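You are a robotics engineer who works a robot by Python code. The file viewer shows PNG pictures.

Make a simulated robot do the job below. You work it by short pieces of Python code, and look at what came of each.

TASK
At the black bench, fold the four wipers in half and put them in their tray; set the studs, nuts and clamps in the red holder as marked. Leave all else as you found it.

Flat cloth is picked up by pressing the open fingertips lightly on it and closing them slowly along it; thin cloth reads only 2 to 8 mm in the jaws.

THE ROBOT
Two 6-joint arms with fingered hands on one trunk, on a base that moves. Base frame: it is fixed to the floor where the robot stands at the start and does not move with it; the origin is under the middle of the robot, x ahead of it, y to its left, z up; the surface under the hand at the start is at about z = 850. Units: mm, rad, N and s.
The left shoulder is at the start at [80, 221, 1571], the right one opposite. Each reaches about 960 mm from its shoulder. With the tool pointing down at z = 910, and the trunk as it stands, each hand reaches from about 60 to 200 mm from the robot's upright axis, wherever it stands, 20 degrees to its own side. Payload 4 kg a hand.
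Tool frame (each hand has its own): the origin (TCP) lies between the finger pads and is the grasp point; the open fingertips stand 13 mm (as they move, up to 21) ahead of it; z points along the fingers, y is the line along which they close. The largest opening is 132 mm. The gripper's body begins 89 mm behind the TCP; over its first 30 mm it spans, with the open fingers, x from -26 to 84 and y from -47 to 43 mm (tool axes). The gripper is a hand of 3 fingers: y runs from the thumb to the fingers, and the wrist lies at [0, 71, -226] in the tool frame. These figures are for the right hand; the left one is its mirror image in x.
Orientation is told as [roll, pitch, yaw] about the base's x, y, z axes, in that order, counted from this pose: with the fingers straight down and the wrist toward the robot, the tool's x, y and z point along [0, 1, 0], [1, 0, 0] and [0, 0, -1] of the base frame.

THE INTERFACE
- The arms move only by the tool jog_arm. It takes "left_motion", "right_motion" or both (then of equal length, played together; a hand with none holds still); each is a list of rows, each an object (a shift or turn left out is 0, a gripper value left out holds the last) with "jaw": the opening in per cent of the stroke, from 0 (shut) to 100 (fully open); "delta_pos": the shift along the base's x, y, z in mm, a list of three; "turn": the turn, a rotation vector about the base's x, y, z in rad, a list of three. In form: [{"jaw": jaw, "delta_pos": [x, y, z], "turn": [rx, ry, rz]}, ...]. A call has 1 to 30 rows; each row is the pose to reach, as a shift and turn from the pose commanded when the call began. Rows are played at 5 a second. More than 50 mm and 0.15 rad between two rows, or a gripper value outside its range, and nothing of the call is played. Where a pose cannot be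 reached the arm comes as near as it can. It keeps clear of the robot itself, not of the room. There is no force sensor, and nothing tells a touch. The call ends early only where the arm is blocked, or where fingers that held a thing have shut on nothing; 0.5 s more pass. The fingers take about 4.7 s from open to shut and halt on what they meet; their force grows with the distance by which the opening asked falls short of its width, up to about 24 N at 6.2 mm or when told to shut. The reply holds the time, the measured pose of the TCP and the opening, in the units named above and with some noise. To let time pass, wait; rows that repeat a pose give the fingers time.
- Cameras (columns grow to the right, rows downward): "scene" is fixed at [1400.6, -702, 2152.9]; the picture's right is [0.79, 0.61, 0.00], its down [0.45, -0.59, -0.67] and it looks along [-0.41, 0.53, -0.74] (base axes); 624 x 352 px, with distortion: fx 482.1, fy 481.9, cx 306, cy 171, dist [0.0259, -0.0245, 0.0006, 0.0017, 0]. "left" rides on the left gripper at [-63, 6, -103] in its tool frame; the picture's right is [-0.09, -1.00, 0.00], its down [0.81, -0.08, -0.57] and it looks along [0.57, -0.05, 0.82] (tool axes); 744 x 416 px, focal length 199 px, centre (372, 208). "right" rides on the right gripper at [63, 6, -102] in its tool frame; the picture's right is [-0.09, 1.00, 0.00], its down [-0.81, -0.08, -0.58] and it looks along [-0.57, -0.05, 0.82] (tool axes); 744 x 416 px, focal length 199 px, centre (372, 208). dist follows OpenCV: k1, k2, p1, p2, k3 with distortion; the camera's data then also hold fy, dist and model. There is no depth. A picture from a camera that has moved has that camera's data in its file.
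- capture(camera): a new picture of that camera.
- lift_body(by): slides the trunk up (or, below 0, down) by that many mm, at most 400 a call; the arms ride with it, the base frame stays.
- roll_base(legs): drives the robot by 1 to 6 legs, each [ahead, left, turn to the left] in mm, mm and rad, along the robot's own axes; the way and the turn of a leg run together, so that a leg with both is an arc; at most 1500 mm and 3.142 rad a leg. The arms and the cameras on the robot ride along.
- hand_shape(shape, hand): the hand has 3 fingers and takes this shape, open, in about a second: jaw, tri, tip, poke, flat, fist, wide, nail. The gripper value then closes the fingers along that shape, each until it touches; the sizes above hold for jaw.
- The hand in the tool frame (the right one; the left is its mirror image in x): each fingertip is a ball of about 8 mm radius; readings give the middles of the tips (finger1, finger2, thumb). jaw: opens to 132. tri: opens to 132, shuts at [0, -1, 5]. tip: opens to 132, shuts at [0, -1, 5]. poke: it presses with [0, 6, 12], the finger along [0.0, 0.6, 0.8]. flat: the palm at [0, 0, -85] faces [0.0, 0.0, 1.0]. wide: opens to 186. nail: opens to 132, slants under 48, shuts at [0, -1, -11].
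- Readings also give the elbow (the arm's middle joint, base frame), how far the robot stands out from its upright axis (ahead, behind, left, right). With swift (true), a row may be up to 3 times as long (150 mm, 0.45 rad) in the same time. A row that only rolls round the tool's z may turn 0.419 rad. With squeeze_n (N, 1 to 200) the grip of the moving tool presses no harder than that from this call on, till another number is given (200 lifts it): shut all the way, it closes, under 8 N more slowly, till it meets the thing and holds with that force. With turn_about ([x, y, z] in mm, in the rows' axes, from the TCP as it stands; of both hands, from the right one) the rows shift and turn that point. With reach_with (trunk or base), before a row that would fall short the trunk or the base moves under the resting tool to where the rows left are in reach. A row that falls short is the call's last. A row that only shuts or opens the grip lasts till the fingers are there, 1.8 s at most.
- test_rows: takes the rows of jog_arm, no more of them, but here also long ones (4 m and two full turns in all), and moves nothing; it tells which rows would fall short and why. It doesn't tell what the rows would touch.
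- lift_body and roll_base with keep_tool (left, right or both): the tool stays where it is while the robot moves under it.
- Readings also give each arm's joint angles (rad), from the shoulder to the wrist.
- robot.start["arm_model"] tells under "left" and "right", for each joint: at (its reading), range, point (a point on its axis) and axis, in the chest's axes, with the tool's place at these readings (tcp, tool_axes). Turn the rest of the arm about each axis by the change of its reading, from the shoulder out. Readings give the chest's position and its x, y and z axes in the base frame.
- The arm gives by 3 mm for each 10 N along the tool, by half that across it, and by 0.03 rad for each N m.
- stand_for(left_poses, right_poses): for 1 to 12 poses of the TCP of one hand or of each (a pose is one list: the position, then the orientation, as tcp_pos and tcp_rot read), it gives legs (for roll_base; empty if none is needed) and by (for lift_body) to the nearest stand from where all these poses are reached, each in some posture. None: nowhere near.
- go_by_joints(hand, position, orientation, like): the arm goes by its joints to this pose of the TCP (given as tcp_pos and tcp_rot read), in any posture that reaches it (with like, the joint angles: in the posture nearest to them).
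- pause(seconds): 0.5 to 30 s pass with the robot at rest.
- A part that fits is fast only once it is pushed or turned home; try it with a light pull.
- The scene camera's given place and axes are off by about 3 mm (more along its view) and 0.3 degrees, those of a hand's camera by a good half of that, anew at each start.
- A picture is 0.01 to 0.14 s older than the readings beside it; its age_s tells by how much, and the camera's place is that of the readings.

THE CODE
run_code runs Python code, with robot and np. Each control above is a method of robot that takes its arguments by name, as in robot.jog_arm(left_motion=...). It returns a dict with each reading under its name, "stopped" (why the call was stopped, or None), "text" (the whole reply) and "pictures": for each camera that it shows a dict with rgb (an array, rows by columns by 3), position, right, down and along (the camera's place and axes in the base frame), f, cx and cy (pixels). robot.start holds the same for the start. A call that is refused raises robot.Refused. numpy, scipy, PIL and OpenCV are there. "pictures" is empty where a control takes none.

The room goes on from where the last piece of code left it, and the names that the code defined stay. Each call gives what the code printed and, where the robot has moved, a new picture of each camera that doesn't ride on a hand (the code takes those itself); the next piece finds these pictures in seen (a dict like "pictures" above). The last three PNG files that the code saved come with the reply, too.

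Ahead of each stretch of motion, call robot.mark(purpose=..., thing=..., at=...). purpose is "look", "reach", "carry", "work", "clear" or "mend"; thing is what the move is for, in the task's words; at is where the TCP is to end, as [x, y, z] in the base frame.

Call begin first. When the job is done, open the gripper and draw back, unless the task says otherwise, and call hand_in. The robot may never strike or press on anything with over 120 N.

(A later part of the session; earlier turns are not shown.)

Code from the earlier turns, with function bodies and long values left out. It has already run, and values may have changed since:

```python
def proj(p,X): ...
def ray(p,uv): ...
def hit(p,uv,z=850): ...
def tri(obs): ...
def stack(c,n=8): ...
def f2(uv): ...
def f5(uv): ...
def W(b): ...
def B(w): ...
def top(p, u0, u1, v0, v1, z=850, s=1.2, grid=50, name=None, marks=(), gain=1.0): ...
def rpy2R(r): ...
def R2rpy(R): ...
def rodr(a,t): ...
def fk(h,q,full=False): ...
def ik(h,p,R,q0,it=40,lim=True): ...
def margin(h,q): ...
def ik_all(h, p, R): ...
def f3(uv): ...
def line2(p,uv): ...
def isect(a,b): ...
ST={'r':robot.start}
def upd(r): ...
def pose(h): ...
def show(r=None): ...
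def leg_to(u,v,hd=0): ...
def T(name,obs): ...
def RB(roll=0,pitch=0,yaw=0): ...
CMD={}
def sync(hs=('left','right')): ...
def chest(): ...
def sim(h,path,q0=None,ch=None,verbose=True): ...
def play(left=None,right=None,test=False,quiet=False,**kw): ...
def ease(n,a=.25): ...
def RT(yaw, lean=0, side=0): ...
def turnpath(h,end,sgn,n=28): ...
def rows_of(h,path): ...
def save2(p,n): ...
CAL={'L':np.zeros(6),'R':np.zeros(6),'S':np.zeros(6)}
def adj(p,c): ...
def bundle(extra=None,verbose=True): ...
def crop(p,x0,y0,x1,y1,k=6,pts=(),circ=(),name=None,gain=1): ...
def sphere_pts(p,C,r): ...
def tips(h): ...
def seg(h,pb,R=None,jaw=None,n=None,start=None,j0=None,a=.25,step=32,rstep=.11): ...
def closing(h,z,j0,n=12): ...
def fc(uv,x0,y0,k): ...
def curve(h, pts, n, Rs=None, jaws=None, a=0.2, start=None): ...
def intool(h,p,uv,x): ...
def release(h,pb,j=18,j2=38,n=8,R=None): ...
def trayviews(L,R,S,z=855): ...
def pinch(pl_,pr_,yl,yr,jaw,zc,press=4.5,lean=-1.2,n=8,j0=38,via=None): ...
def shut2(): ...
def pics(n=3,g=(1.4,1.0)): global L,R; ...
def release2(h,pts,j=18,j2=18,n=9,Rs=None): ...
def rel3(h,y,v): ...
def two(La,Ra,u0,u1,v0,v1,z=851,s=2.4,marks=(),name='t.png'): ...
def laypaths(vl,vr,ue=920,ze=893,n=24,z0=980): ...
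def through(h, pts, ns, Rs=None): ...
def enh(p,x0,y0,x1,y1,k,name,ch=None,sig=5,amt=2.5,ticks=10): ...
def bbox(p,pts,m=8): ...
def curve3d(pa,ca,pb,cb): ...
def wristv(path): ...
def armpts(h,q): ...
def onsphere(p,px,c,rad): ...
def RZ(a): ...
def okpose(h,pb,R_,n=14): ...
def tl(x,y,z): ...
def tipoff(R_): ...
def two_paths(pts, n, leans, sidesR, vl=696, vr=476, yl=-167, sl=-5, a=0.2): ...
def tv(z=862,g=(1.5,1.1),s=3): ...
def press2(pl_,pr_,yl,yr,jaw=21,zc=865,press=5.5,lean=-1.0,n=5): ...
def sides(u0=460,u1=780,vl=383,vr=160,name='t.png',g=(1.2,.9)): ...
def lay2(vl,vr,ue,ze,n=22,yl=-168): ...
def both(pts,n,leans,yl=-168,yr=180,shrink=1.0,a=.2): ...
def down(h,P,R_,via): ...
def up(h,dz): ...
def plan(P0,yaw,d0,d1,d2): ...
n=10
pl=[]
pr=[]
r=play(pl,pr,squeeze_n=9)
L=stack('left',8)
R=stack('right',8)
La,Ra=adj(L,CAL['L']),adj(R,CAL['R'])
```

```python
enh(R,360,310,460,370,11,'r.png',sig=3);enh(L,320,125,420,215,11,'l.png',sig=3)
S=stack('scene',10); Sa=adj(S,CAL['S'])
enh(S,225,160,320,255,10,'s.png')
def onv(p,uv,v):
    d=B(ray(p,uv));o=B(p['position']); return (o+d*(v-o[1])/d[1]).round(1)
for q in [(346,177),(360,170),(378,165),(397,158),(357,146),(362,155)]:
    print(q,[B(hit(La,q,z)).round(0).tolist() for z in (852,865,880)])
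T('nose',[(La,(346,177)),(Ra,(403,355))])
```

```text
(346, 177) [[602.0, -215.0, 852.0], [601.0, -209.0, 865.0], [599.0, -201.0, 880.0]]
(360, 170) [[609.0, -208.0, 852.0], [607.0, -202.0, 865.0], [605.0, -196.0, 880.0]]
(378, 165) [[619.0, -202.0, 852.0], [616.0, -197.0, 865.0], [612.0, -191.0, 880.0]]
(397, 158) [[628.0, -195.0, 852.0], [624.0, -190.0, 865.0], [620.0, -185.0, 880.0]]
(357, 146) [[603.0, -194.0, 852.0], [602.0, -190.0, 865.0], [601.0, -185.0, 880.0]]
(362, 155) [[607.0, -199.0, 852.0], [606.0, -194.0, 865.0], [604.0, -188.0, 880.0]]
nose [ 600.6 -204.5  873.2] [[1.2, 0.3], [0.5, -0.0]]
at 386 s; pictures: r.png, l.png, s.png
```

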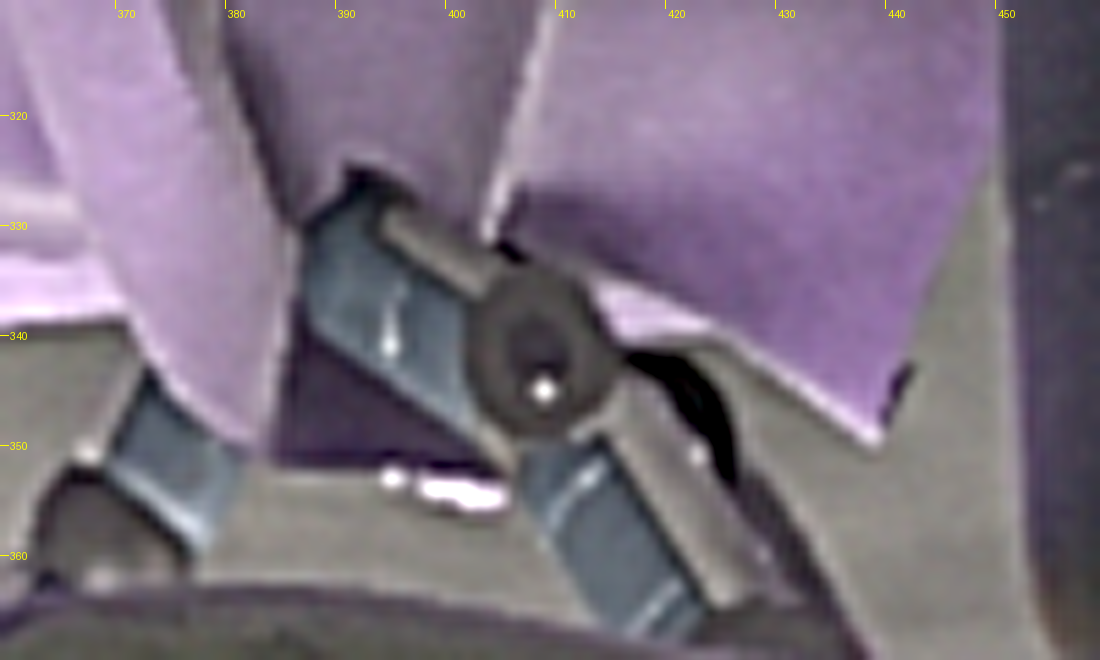

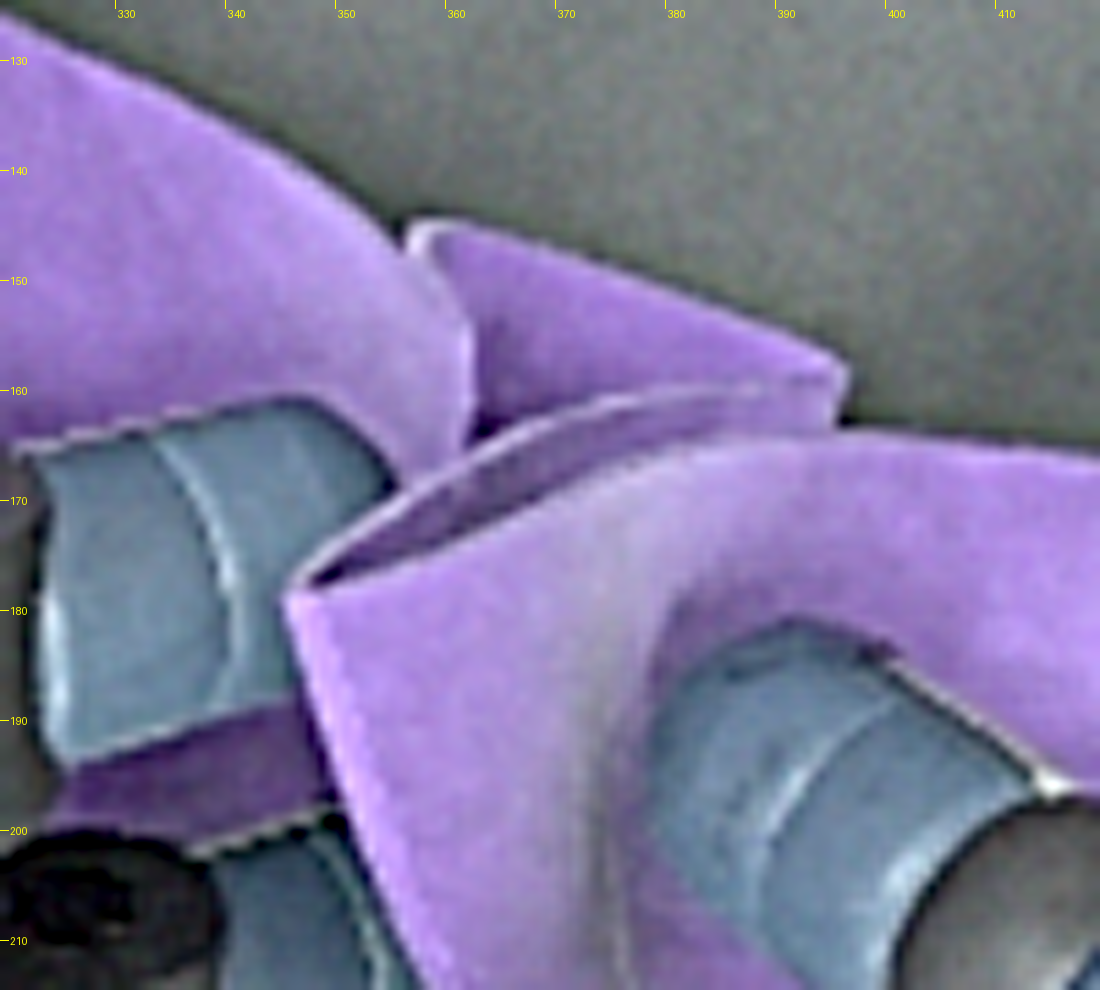

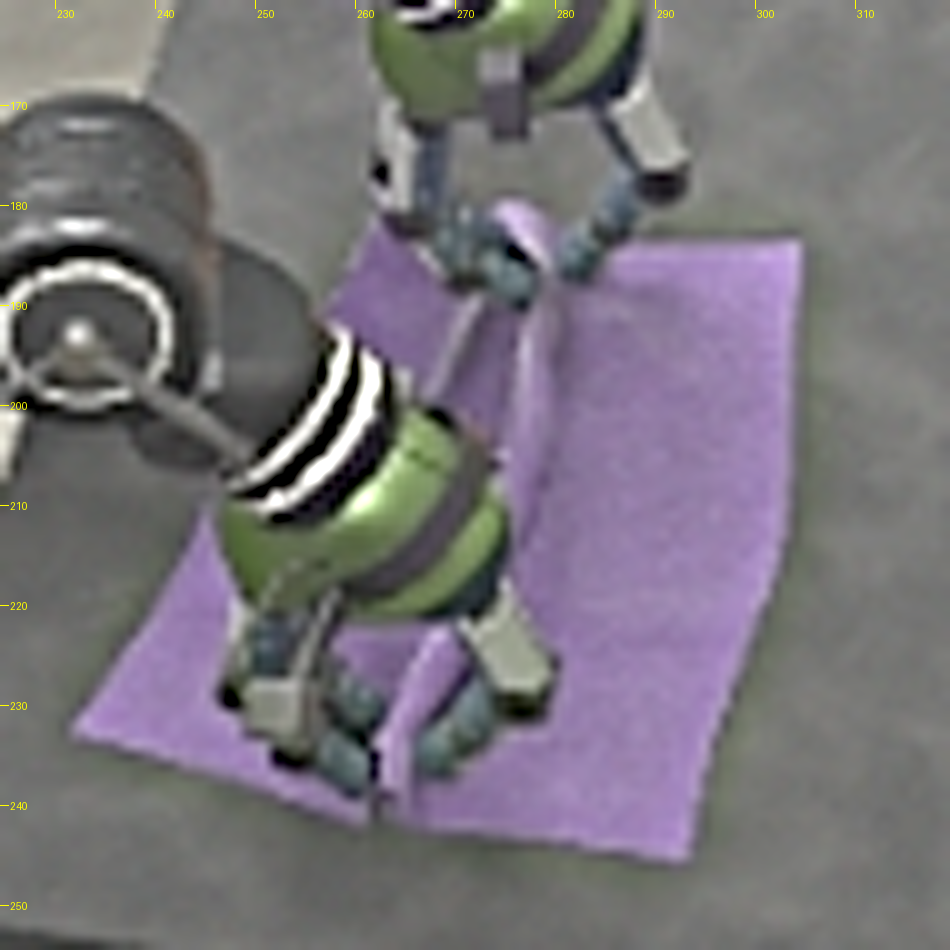

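```python
robot.mark(purpose='mend',thing='purple wiper',at=W([617,-425,865]).tolist())
pl=[(W([619.5,-217,868]),RT(-168,3.5),None),(W([620,-217,872]),RT(-168,2.5),None),(W([620,-217,873.5]),RT(-168,2),0),(W([620,-217,873.5]),RT(-168,2),0)]
pr=[(*CMD['right'],None)]*2+[(*CMD['right'],0)]*2
r=play(pl,pr,squeeze_n=8); print(r['left_fingertips'],r['right_fingertips'])
L=stack('left',8);R=stack('right',8)
enh(L,290,110,450,370,4,'l.png');enh(R,300,110,440,370,4,'r.png')
```

```text
t 387.5 stopped None
  left [ 620.2 -216.9  873.9] rpy [   0.3    2.1 -168.1] open 0.0 q [-0.44, -0.13, 2.06, -0.43, -1.33, -2.52]
  right [ 617.4 -424.9  865.2] rpy [ -0.1   1.5 179.8] open 5.1 q [-0.36, -0.17, 2.08, -0.25, -1.23, -2.77]
  base [ 169.6 -312.4] hd -0.07 chest [ 171.7 -314.3 1388.6]
[[-11.8, 10.9, 6.4], [12.1, 7.6, 6.7], [0.0, -6.3, 5.2]] [[12.2, 8.2, 3.4], [-11.7, 7.9, 3.2], [-0.4, -6.4, 2.3]]
at 388 s; pictures: scene, l.png, r.png
```

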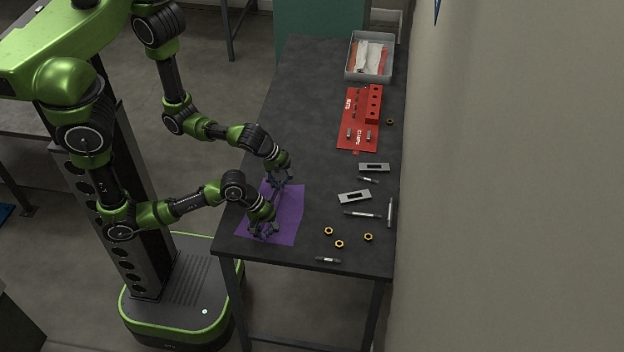

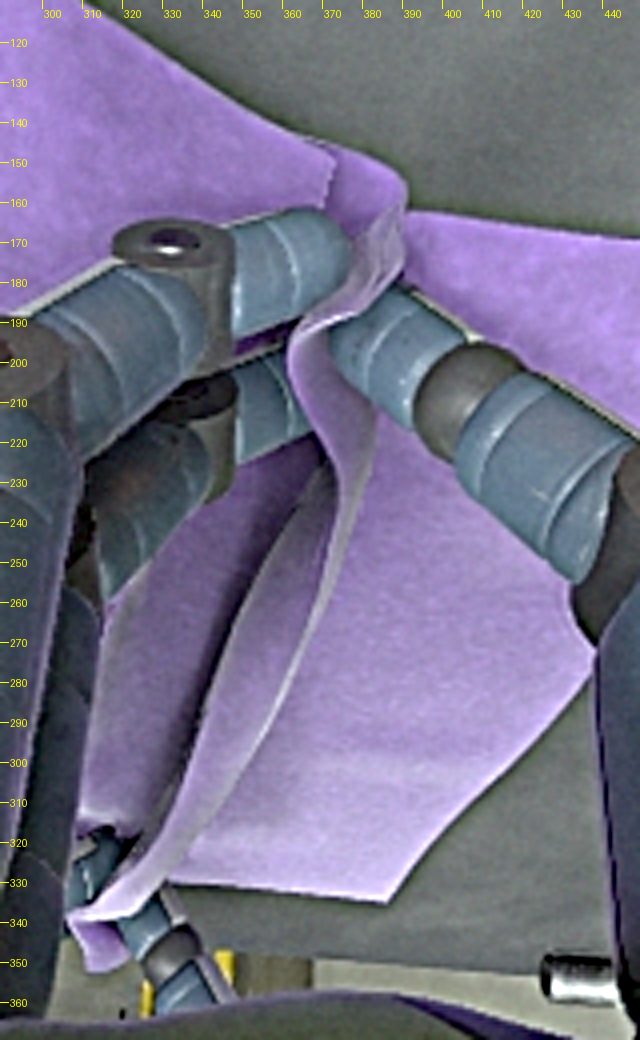

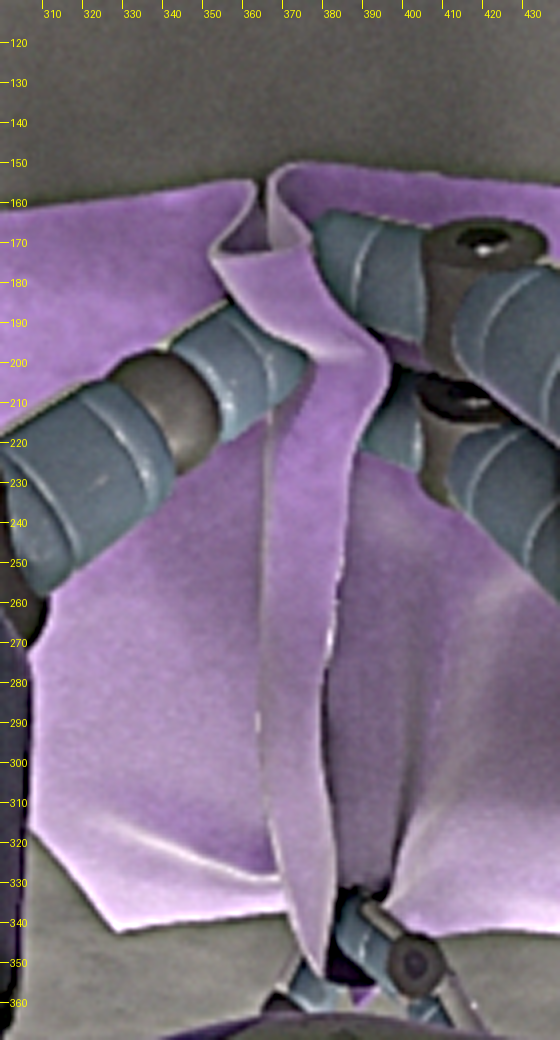

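```python
pL,pR=B(CMD['left'][0]),B(CMD['right'][0]); m=(pL+pR)/2; print(m,np.linalg.norm(pL-pR))
robot.mark(purpose='carry',thing='purple wiper',at=W([715,-112,1030]).tolist())
pl,pr=both([[m[0],m[1],905],[m[0]+1,m[1]+1,955]],9,[3,5],yl=-168,shrink=.5)
r=play(pl,pr); print(r['left_fingertips'],r['right_fingertips'])
L=stack('left',8);R=stack('right',8)
enh(L,260,80,480,370,4,'l.png');enh(R,270,80,470,370,4,'r.png')
```

```text
[ 618.5 -320.8  869.4] 207.68362959077925
t 390.7 stopped None
  left [ 619.2 -216.3  955.3] rpy [   0.9    4.7 -168.1] open 0.0 q [-0.46, -0.08, 2.25, -0.44, -1.51, -2.6]
  right [ 619.3 -423.6  954.7] rpy [ -0.1   4.8 179.9] open 4.4 q [-0.38, -0.11, 2.28, -0.27, -1.43, -2.82]
  base [ 169.6 -312.4] hd -0.07 chest [ 171.8 -314.3 1388.6]
[[-11.9, 5.8, 5.4], [11.7, 5.0, 6.1], [0.1, -8.1, 5.2]] [[12.2, 8.2, 3.4], [-12.1, 7.8, 4.6], [-0.4, -6.4, 2.3]]
at 391 s; pictures: scene, l.png, r.png
```

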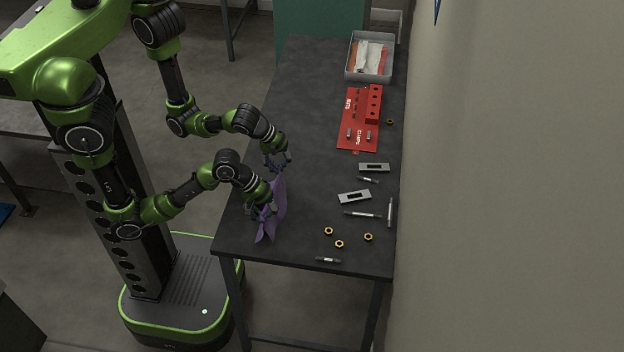

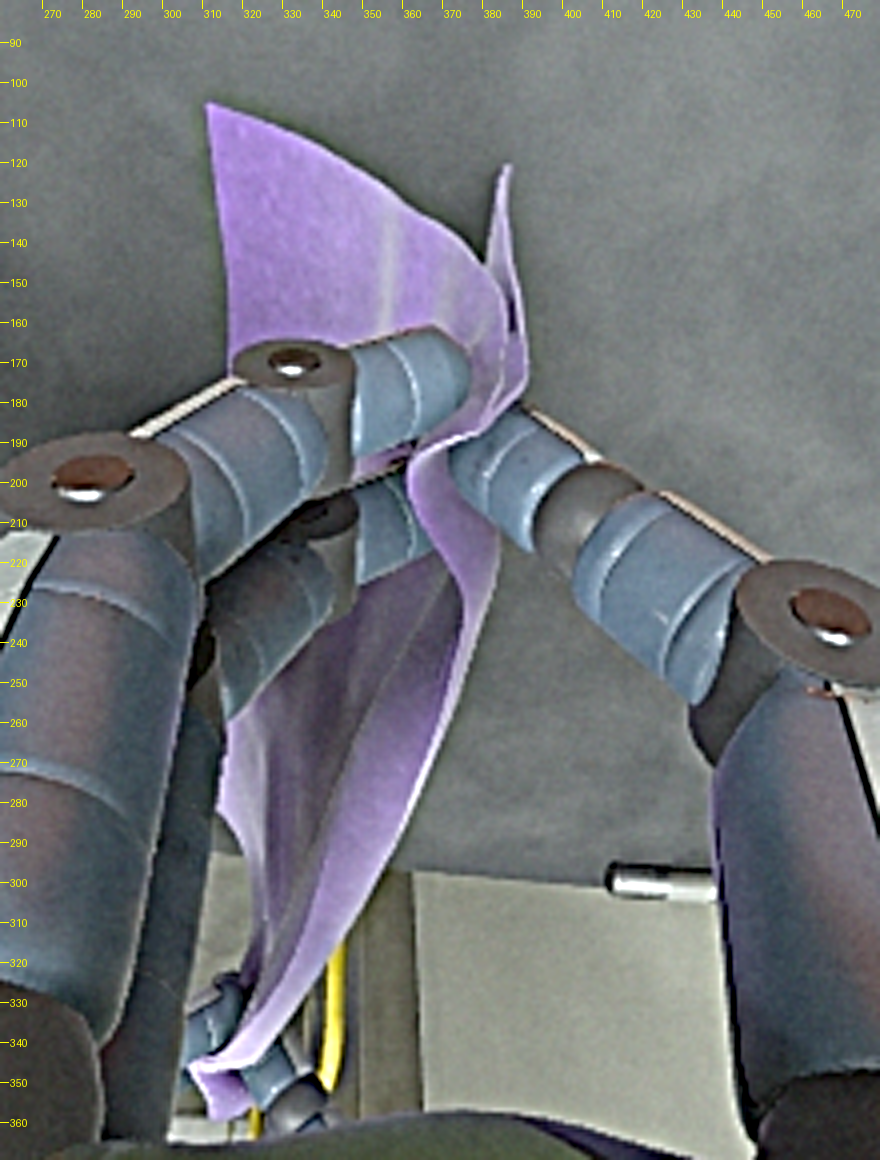

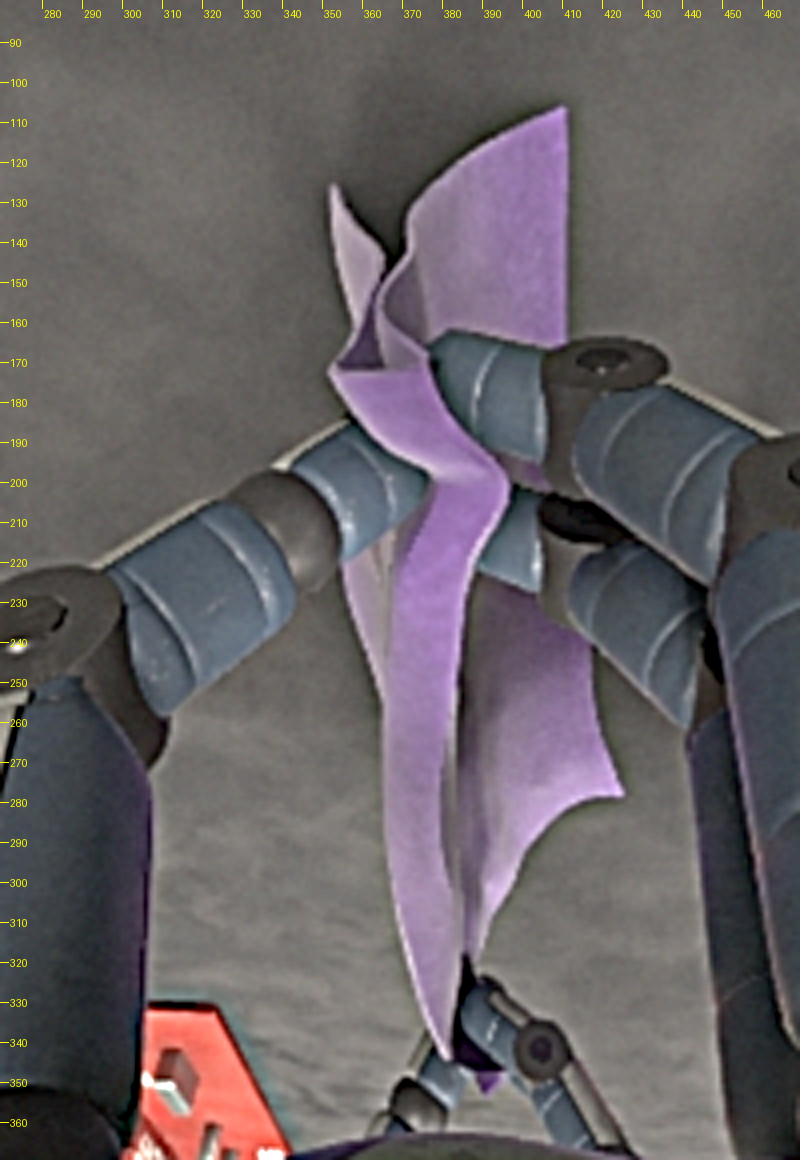

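```python
pl,pr=both([[626,-310,990],[660,-272,1018],[715,-216,1030]],12,[6,7,8],yl=-167,shrink=0)
sim('left',pl);sim('right',pr)
r=play(pl,pr); print(r['left_fingertips'],r['right_fingertips'])
L=stack('left',8);R=stack('right',8);S=stack('scene',8)
enh(L,260,60,480,370,4,'l.png');enh(R,270,60,470,370,4,'r.png');enh(S,250,90,370,220,8,'s.png')
```

```text
left err 0.0000 maxstep 0.05 margins [1.42, 1.09, 0.25, 2.43, 0.4, 0.1] end [-0.09, 0.17, 2.19, -0.21, -1.55, -2.9] min|j6| 1.52
right err 0.0000 maxstep 0.05 margins [1.33, 1.06, 0.26, 2.48, 0.42, 0.16] end [-0.53, 0.3, 2.0, -0.39, -1.55, -2.76] min|j6| 1.45
t 394.6 stopped None
  left [ 715.1 -111.6 1029.4] rpy [   1.7    8.  -166.9] open 0.0 q [-0.1, 0.16, 2.21, -0.22, -1.56, -2.9]
  right [ 715.5 -318.9 1029.8] rpy [ -0.1   7.9 179.8] open 4.4 q [-0.54, 0.29, 2.02, -0.39, -1.56, -2.75]
  base [ 169.6 -312.4] hd -0.07 chest [ 173.2 -313.5 1388.6]
[[-11.9, 5.8, 5.4], [11.7, 5.0, 6.1], [0.1, -8.1, 5.2]] [[12.2, 8.2, 3.4], [-12.1, 7.8, 4.6], [-0.4, -6.4, 2.3]]
at 395 s; pictures: scene, l.png, r.png, s.png
```

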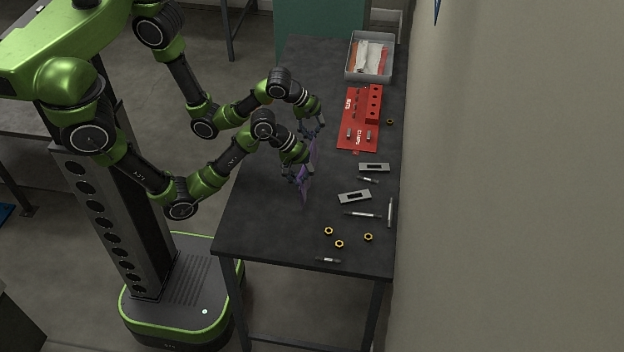

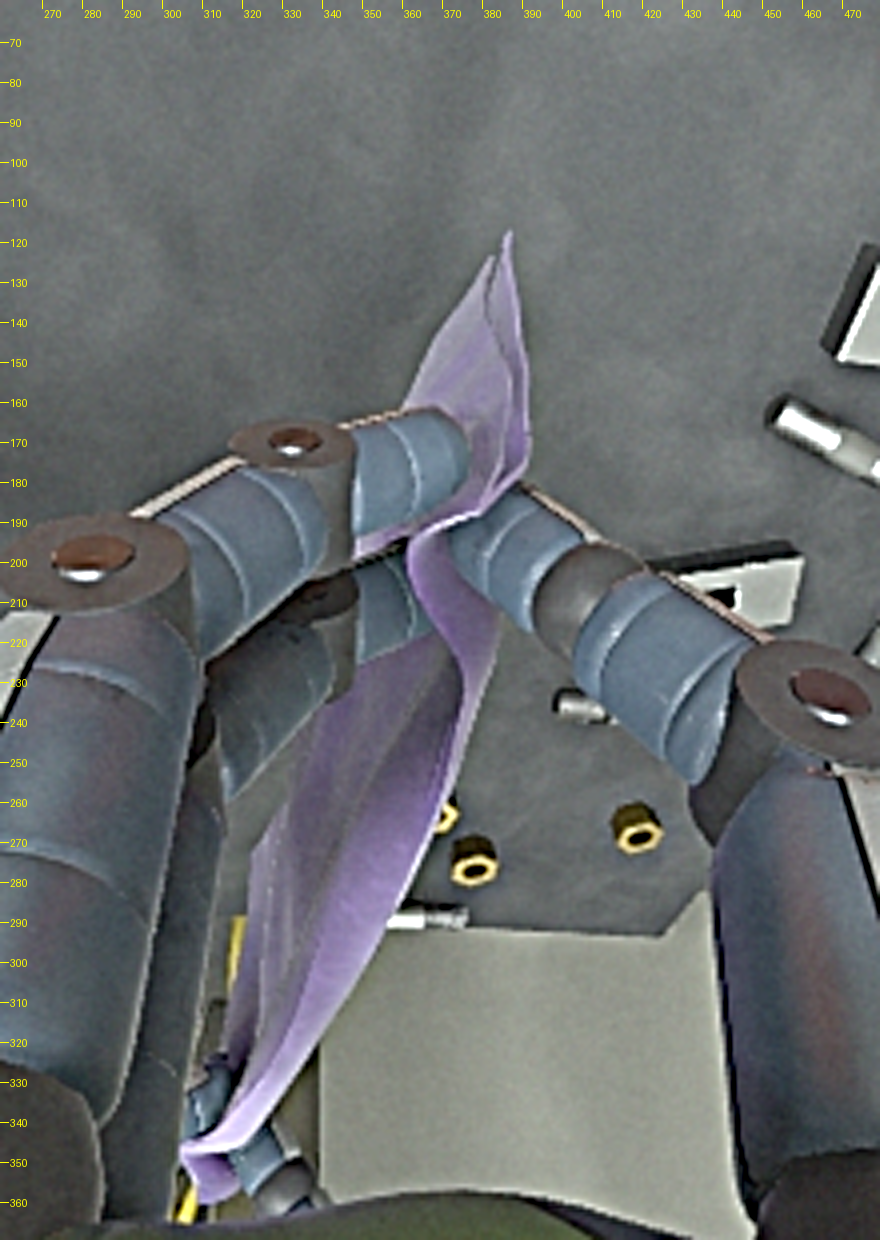

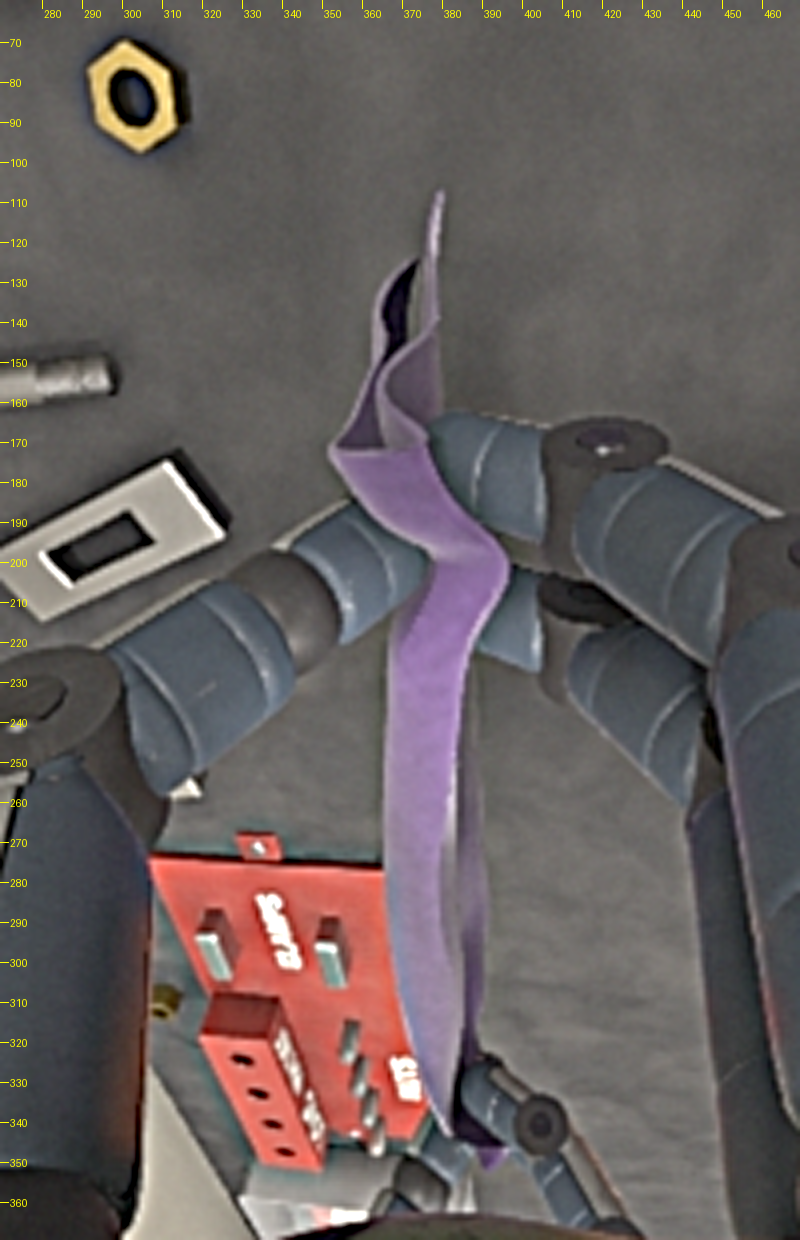

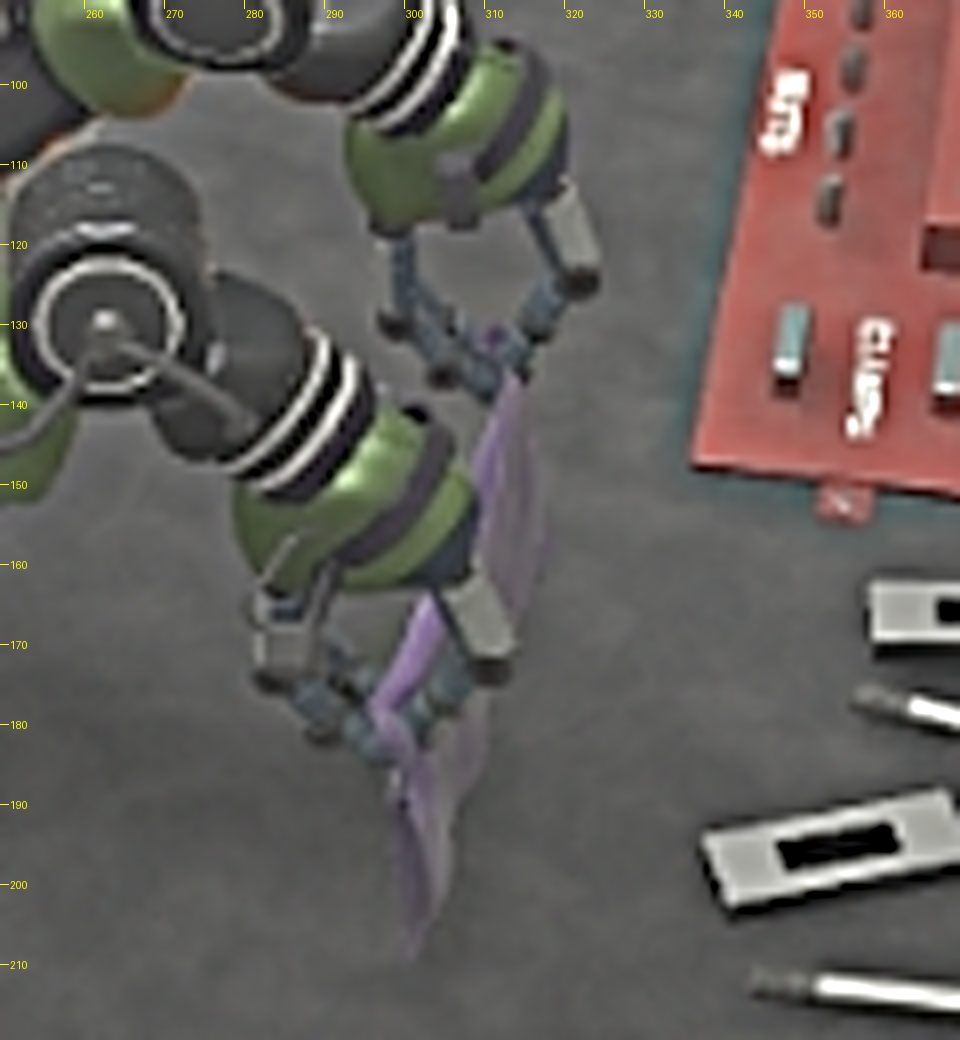

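```python
print(B(ST['r']['left_elbow'])-[0,-312.4-500,0]); wristv([(CMD['left'][0]+W([0,812,0]),CMD['left'][1],0)])
L10=stack('left',6);R10=stack('right',6)
robot.mark(purpose='carry',thing='purple wiper',at=W([835,697,895]).tolist())
r=upd(robot.roll_base(legs=[leg_to(173,500,0)])); sync(); show()
pics(4)
```

```text
[ 348.   709.2 1025. ]
wrist v max 684 u max 615
t 399.3 stopped None
  left [ 726.2  699.4 1030.1] rpy [   1.7    7.8 -167.5] open 0.0 q [-0.09, 0.17, 2.21, -0.22, -1.56, -2.9]
  right [ 723.7  491.  1029.6] rpy [ -0.1   7.9 179.2] open 4.4 q [-0.54, 0.29, 2.03, -0.39, -1.56, -2.75]
  base [182.1 502.7] hd -0.64 chest [ 182.1  502.6 1388.6]
at 400 s; pictures: scene, l.png, r.png
```

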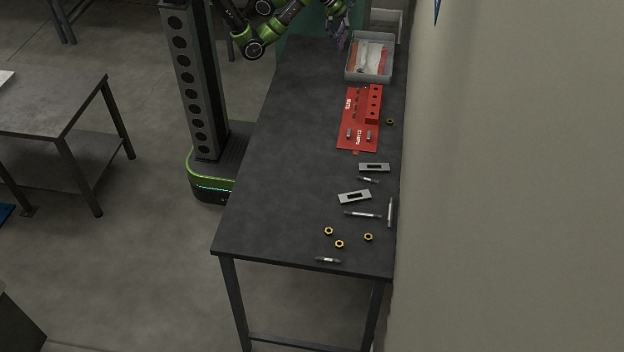

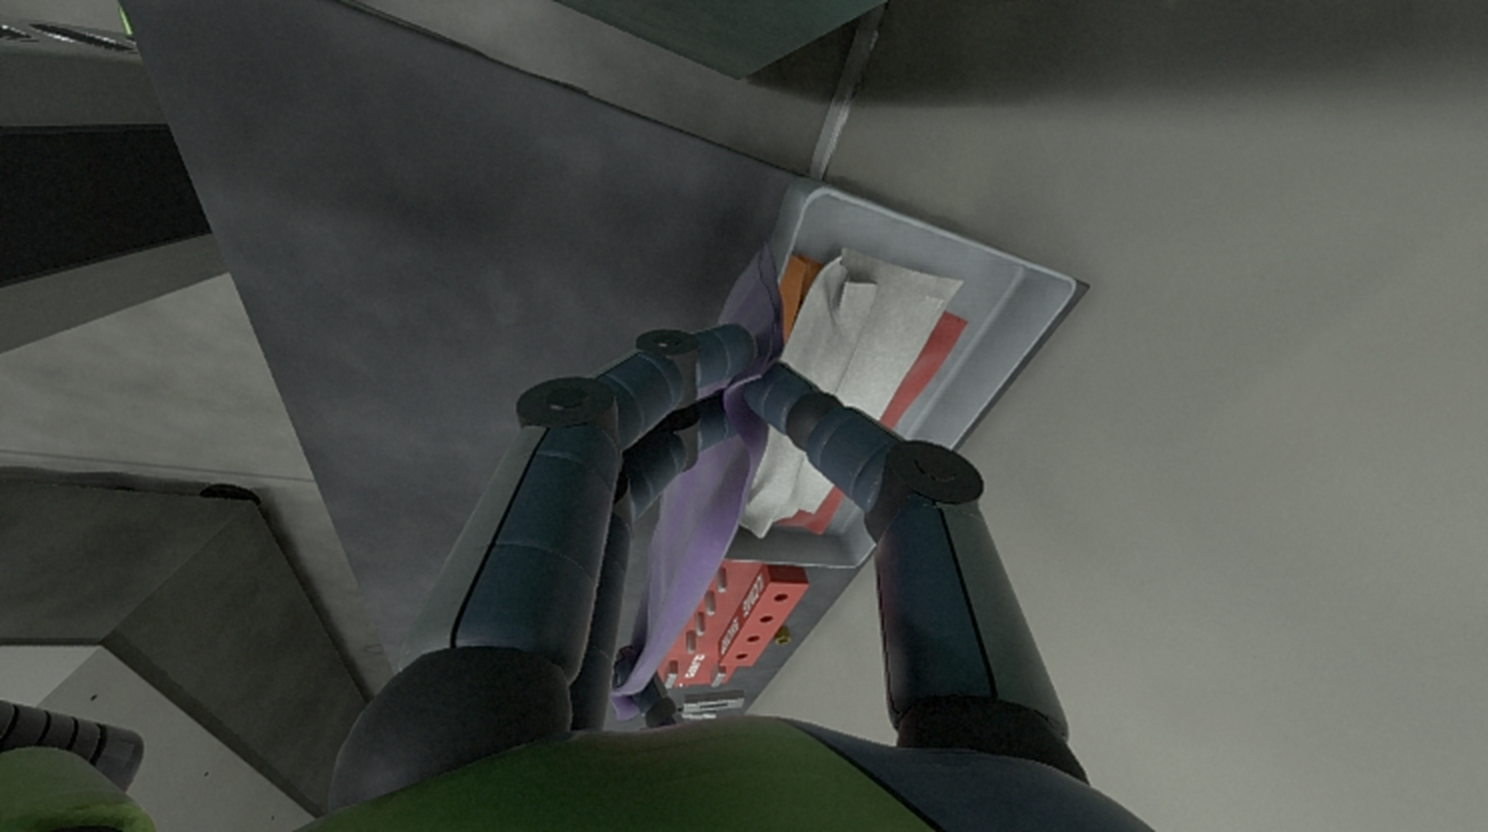

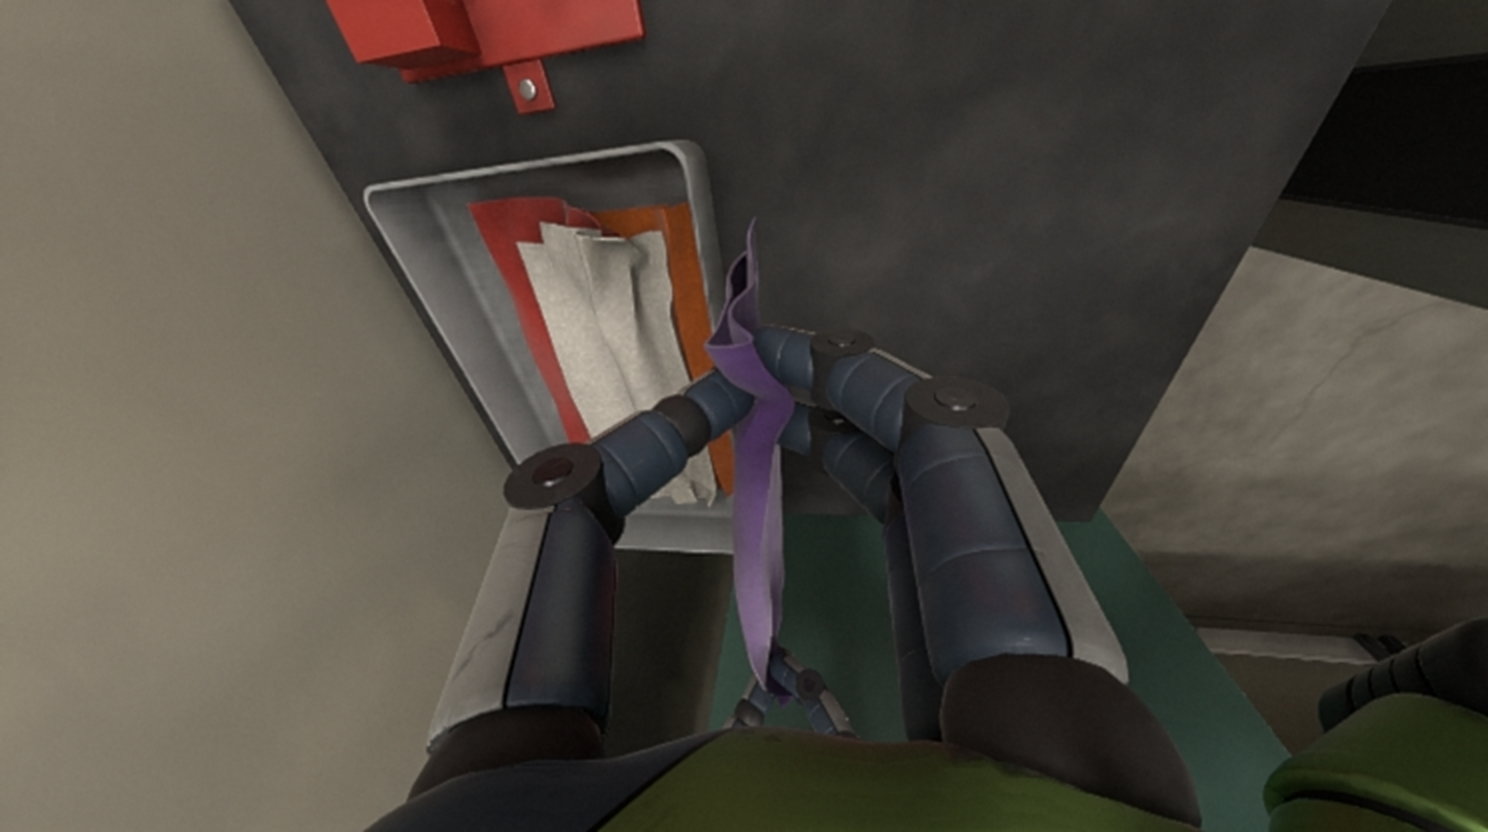

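```python
pl,pr=both([[790,596,1040],[880,598,1036],[928,598,1016],[940,598,995]],14,[12,18,21,22],yl=-168,shrink=0)
sim('left',pl);sim('right',pr);wristv(pl)
robot.mark(purpose='carry',thing='purple wiper',at=W([829,702,897]).tolist())
r=play(pl,pr); print(r['left_fingertips'],r['right_fingertips'])
L=stack('left',6);R=stack('right',6);S=stack('scene',8)
enh(L,230,40,520,370,3,'l.png');enh(R,230,40,520,370,3,'r.png');enh(S,325,10,425,100,9,'s.png')
```

```text
left err 0.0000 maxstep 0.07 margins [1.78, 1.34, 0.39, 2.63, 0.46, 0.1] end [-0.05, 0.47, 1.52, -0.24, -0.94, -2.81] min|j6| 0.94
right err 0.0000 maxstep 0.08 margins [1.34, 1.46, 0.57, 2.43, 0.47, 0.22] end [-0.39, 0.59, 1.31, -0.43, -0.91, -2.68] min|j6| 0.91
wrist v max 687 u max 791
t 403.0 stopped None
  left [939.9 703.7 994. ] rpy [   4.9   21.7 -167.1] open 0.0 q [-0.05, 0.46, 1.55, -0.24, -0.95, -2.81]
  right [939.8 495.1 995.1] rpy [ -0.2  22.1 179.8] open 4.4 q [-0.39, 0.58, 1.35, -0.43, -0.92, -2.68]
  base [182.  502.8] hd -0.64 chest [ 183.5  504.1 1388.6]
[[-11.9, 5.8, 5.4], [11.7, 5.0, 6.1], [0.1, -8.1, 5.2]] [[12.2, 8.2, 3.4], [-12.1, 7.8, 4.6], [-0.4, -6.4, 2.3]]
at 403 s; pictures: scene, l.png, r.png, s.png
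```

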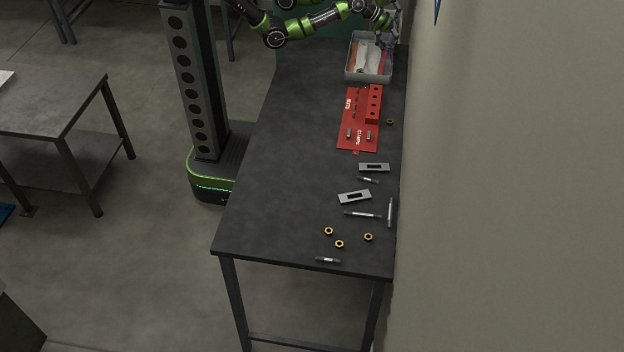

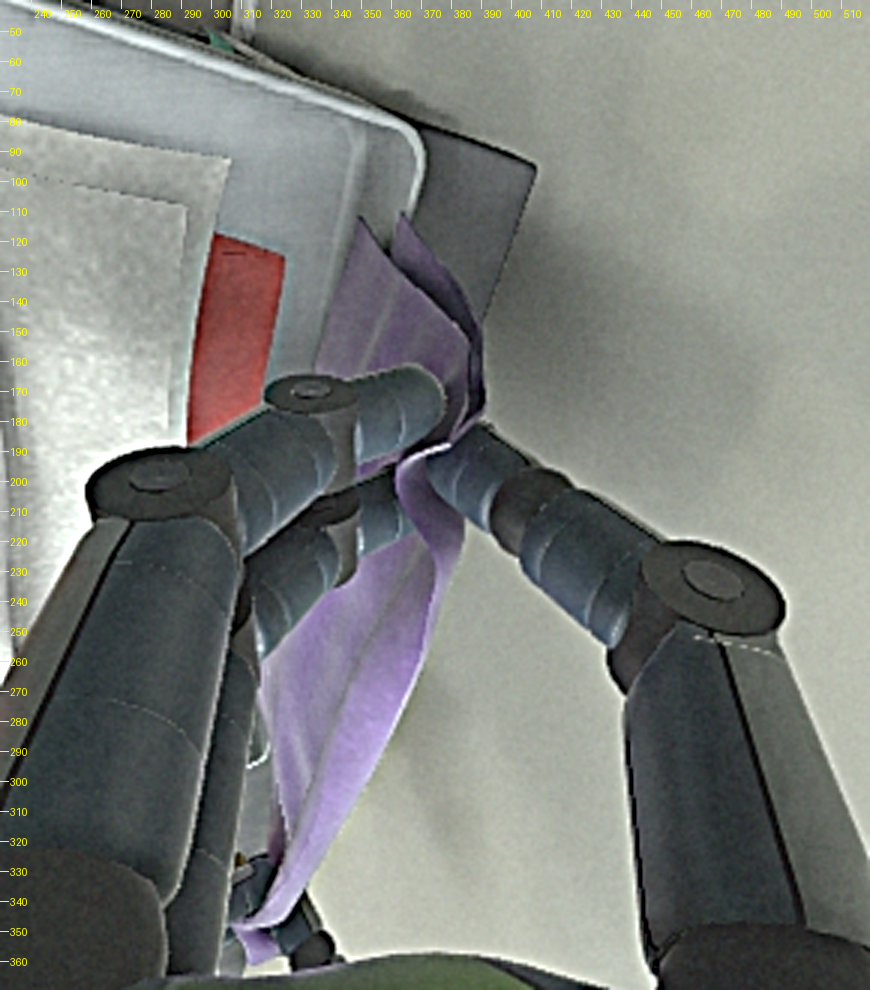

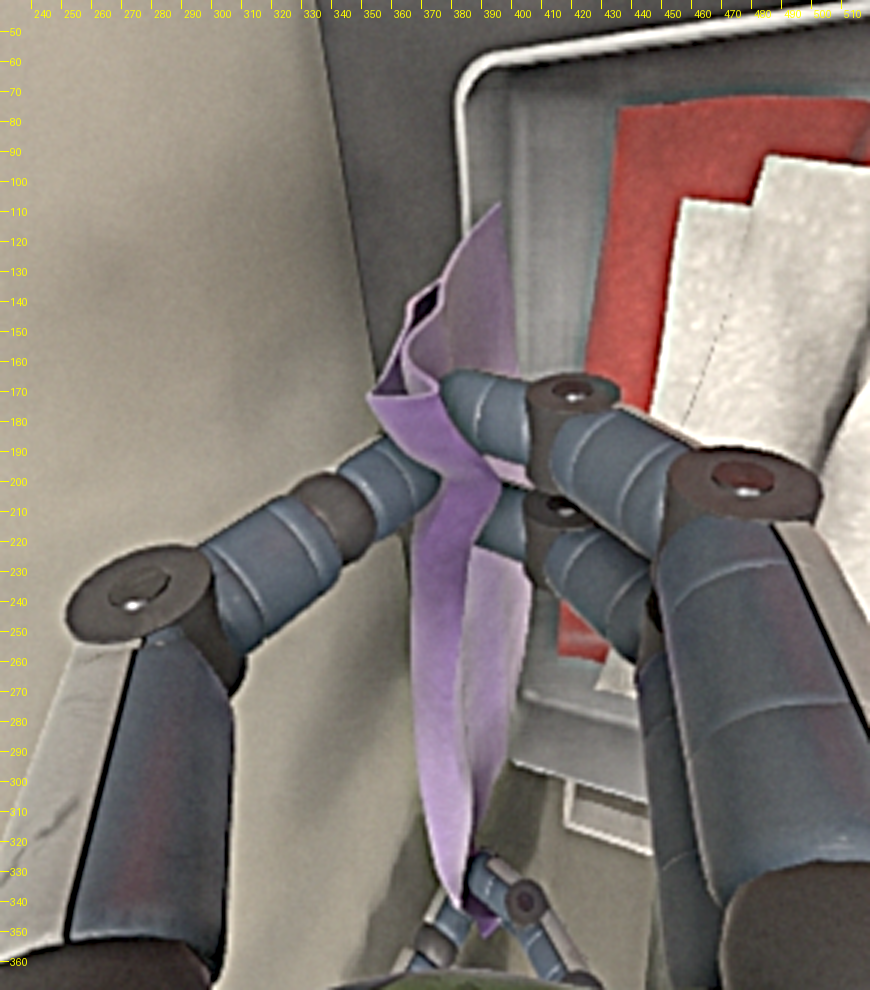

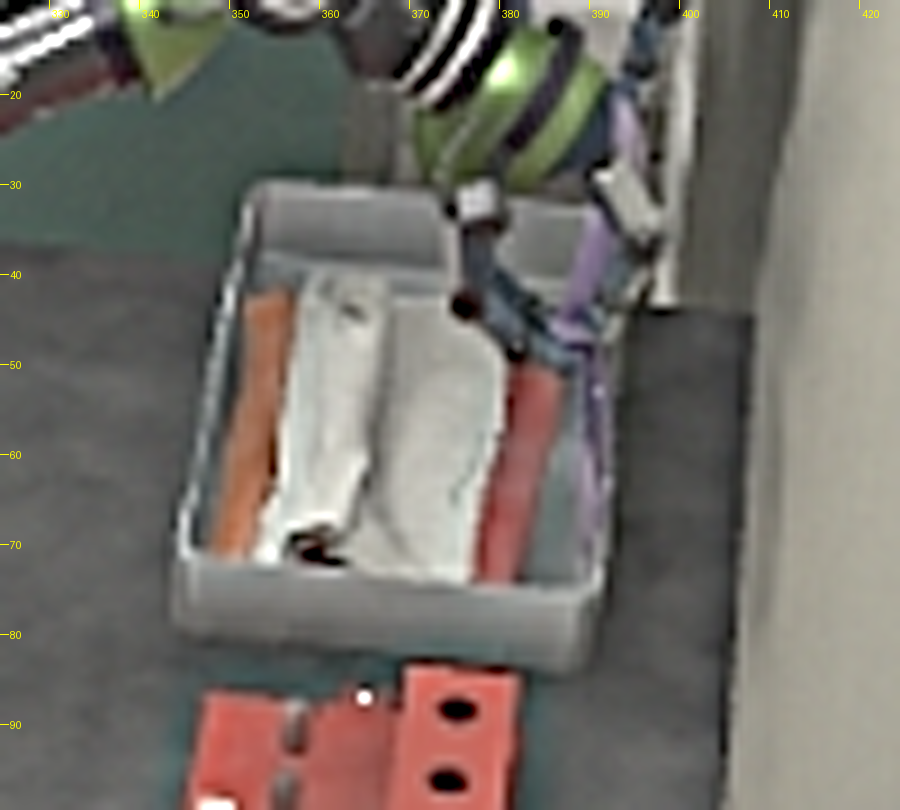

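```python
pl,pr=both([[933,598,979],[902,598,961],[868,598,937],[845,598,913],[832,598,897]],16,[23,24,22,18,16],yl=-168,shrink=0)
sim('left',pl);sim('right',pr);wristv(pl)
r=play(pl,pr); print(r['left_fingertips'],r['right_fingertips'])
L=stack('left',6);R=stack('right',6);S=stack('scene',8)
enh(L,230,40,560,370,3,'l.png');enh(R,200,40,530,370,3,'r.png');enh(S,325,10,425,100,9,'s.png')
```

```text
left err 0.0000 maxstep 0.03 margins [1.8, 1.34, 0.87, 2.6, 1.07, 0.2] end [-0.07, 0.19, 1.69, -0.25, -0.94, -2.78] min|j6| 0.87
right err 0.0000 maxstep 0.04 margins [1.41, 1.47, 1.05, 2.37, 1.06, 0.32] end [-0.46, 0.32, 1.51, -0.45, -0.95, -2.6] min|j6| 0.87
wrist v max 687 u max 789
t 407.6 stopped None
  left [831.8 703.3 897.4] rpy [   3.2   15.8 -167.6] open 0.0 q [-0.07, 0.18, 1.71, -0.25, -0.94, -2.79]
  right [832.3 494.9 897.5] rpy [  0.1  16.  179.9] open 4.4 q [-0.46, 0.31, 1.52, -0.46, -0.96, -2.6]
  base [182.  502.8] hd -0.64 chest [ 182.3  504.  1388.6]
[[-11.9, 5.8, 5.4], [11.7, 5.0, 6.1], [0.1, -8.1, 5.2]] [[12.2, 8.2, 3.4], [-12.1, 7.8, 4.6], [-0.4, -6.4, 2.3]]
at 408 s; pictures: scene, l.png, r.png, s.png
```

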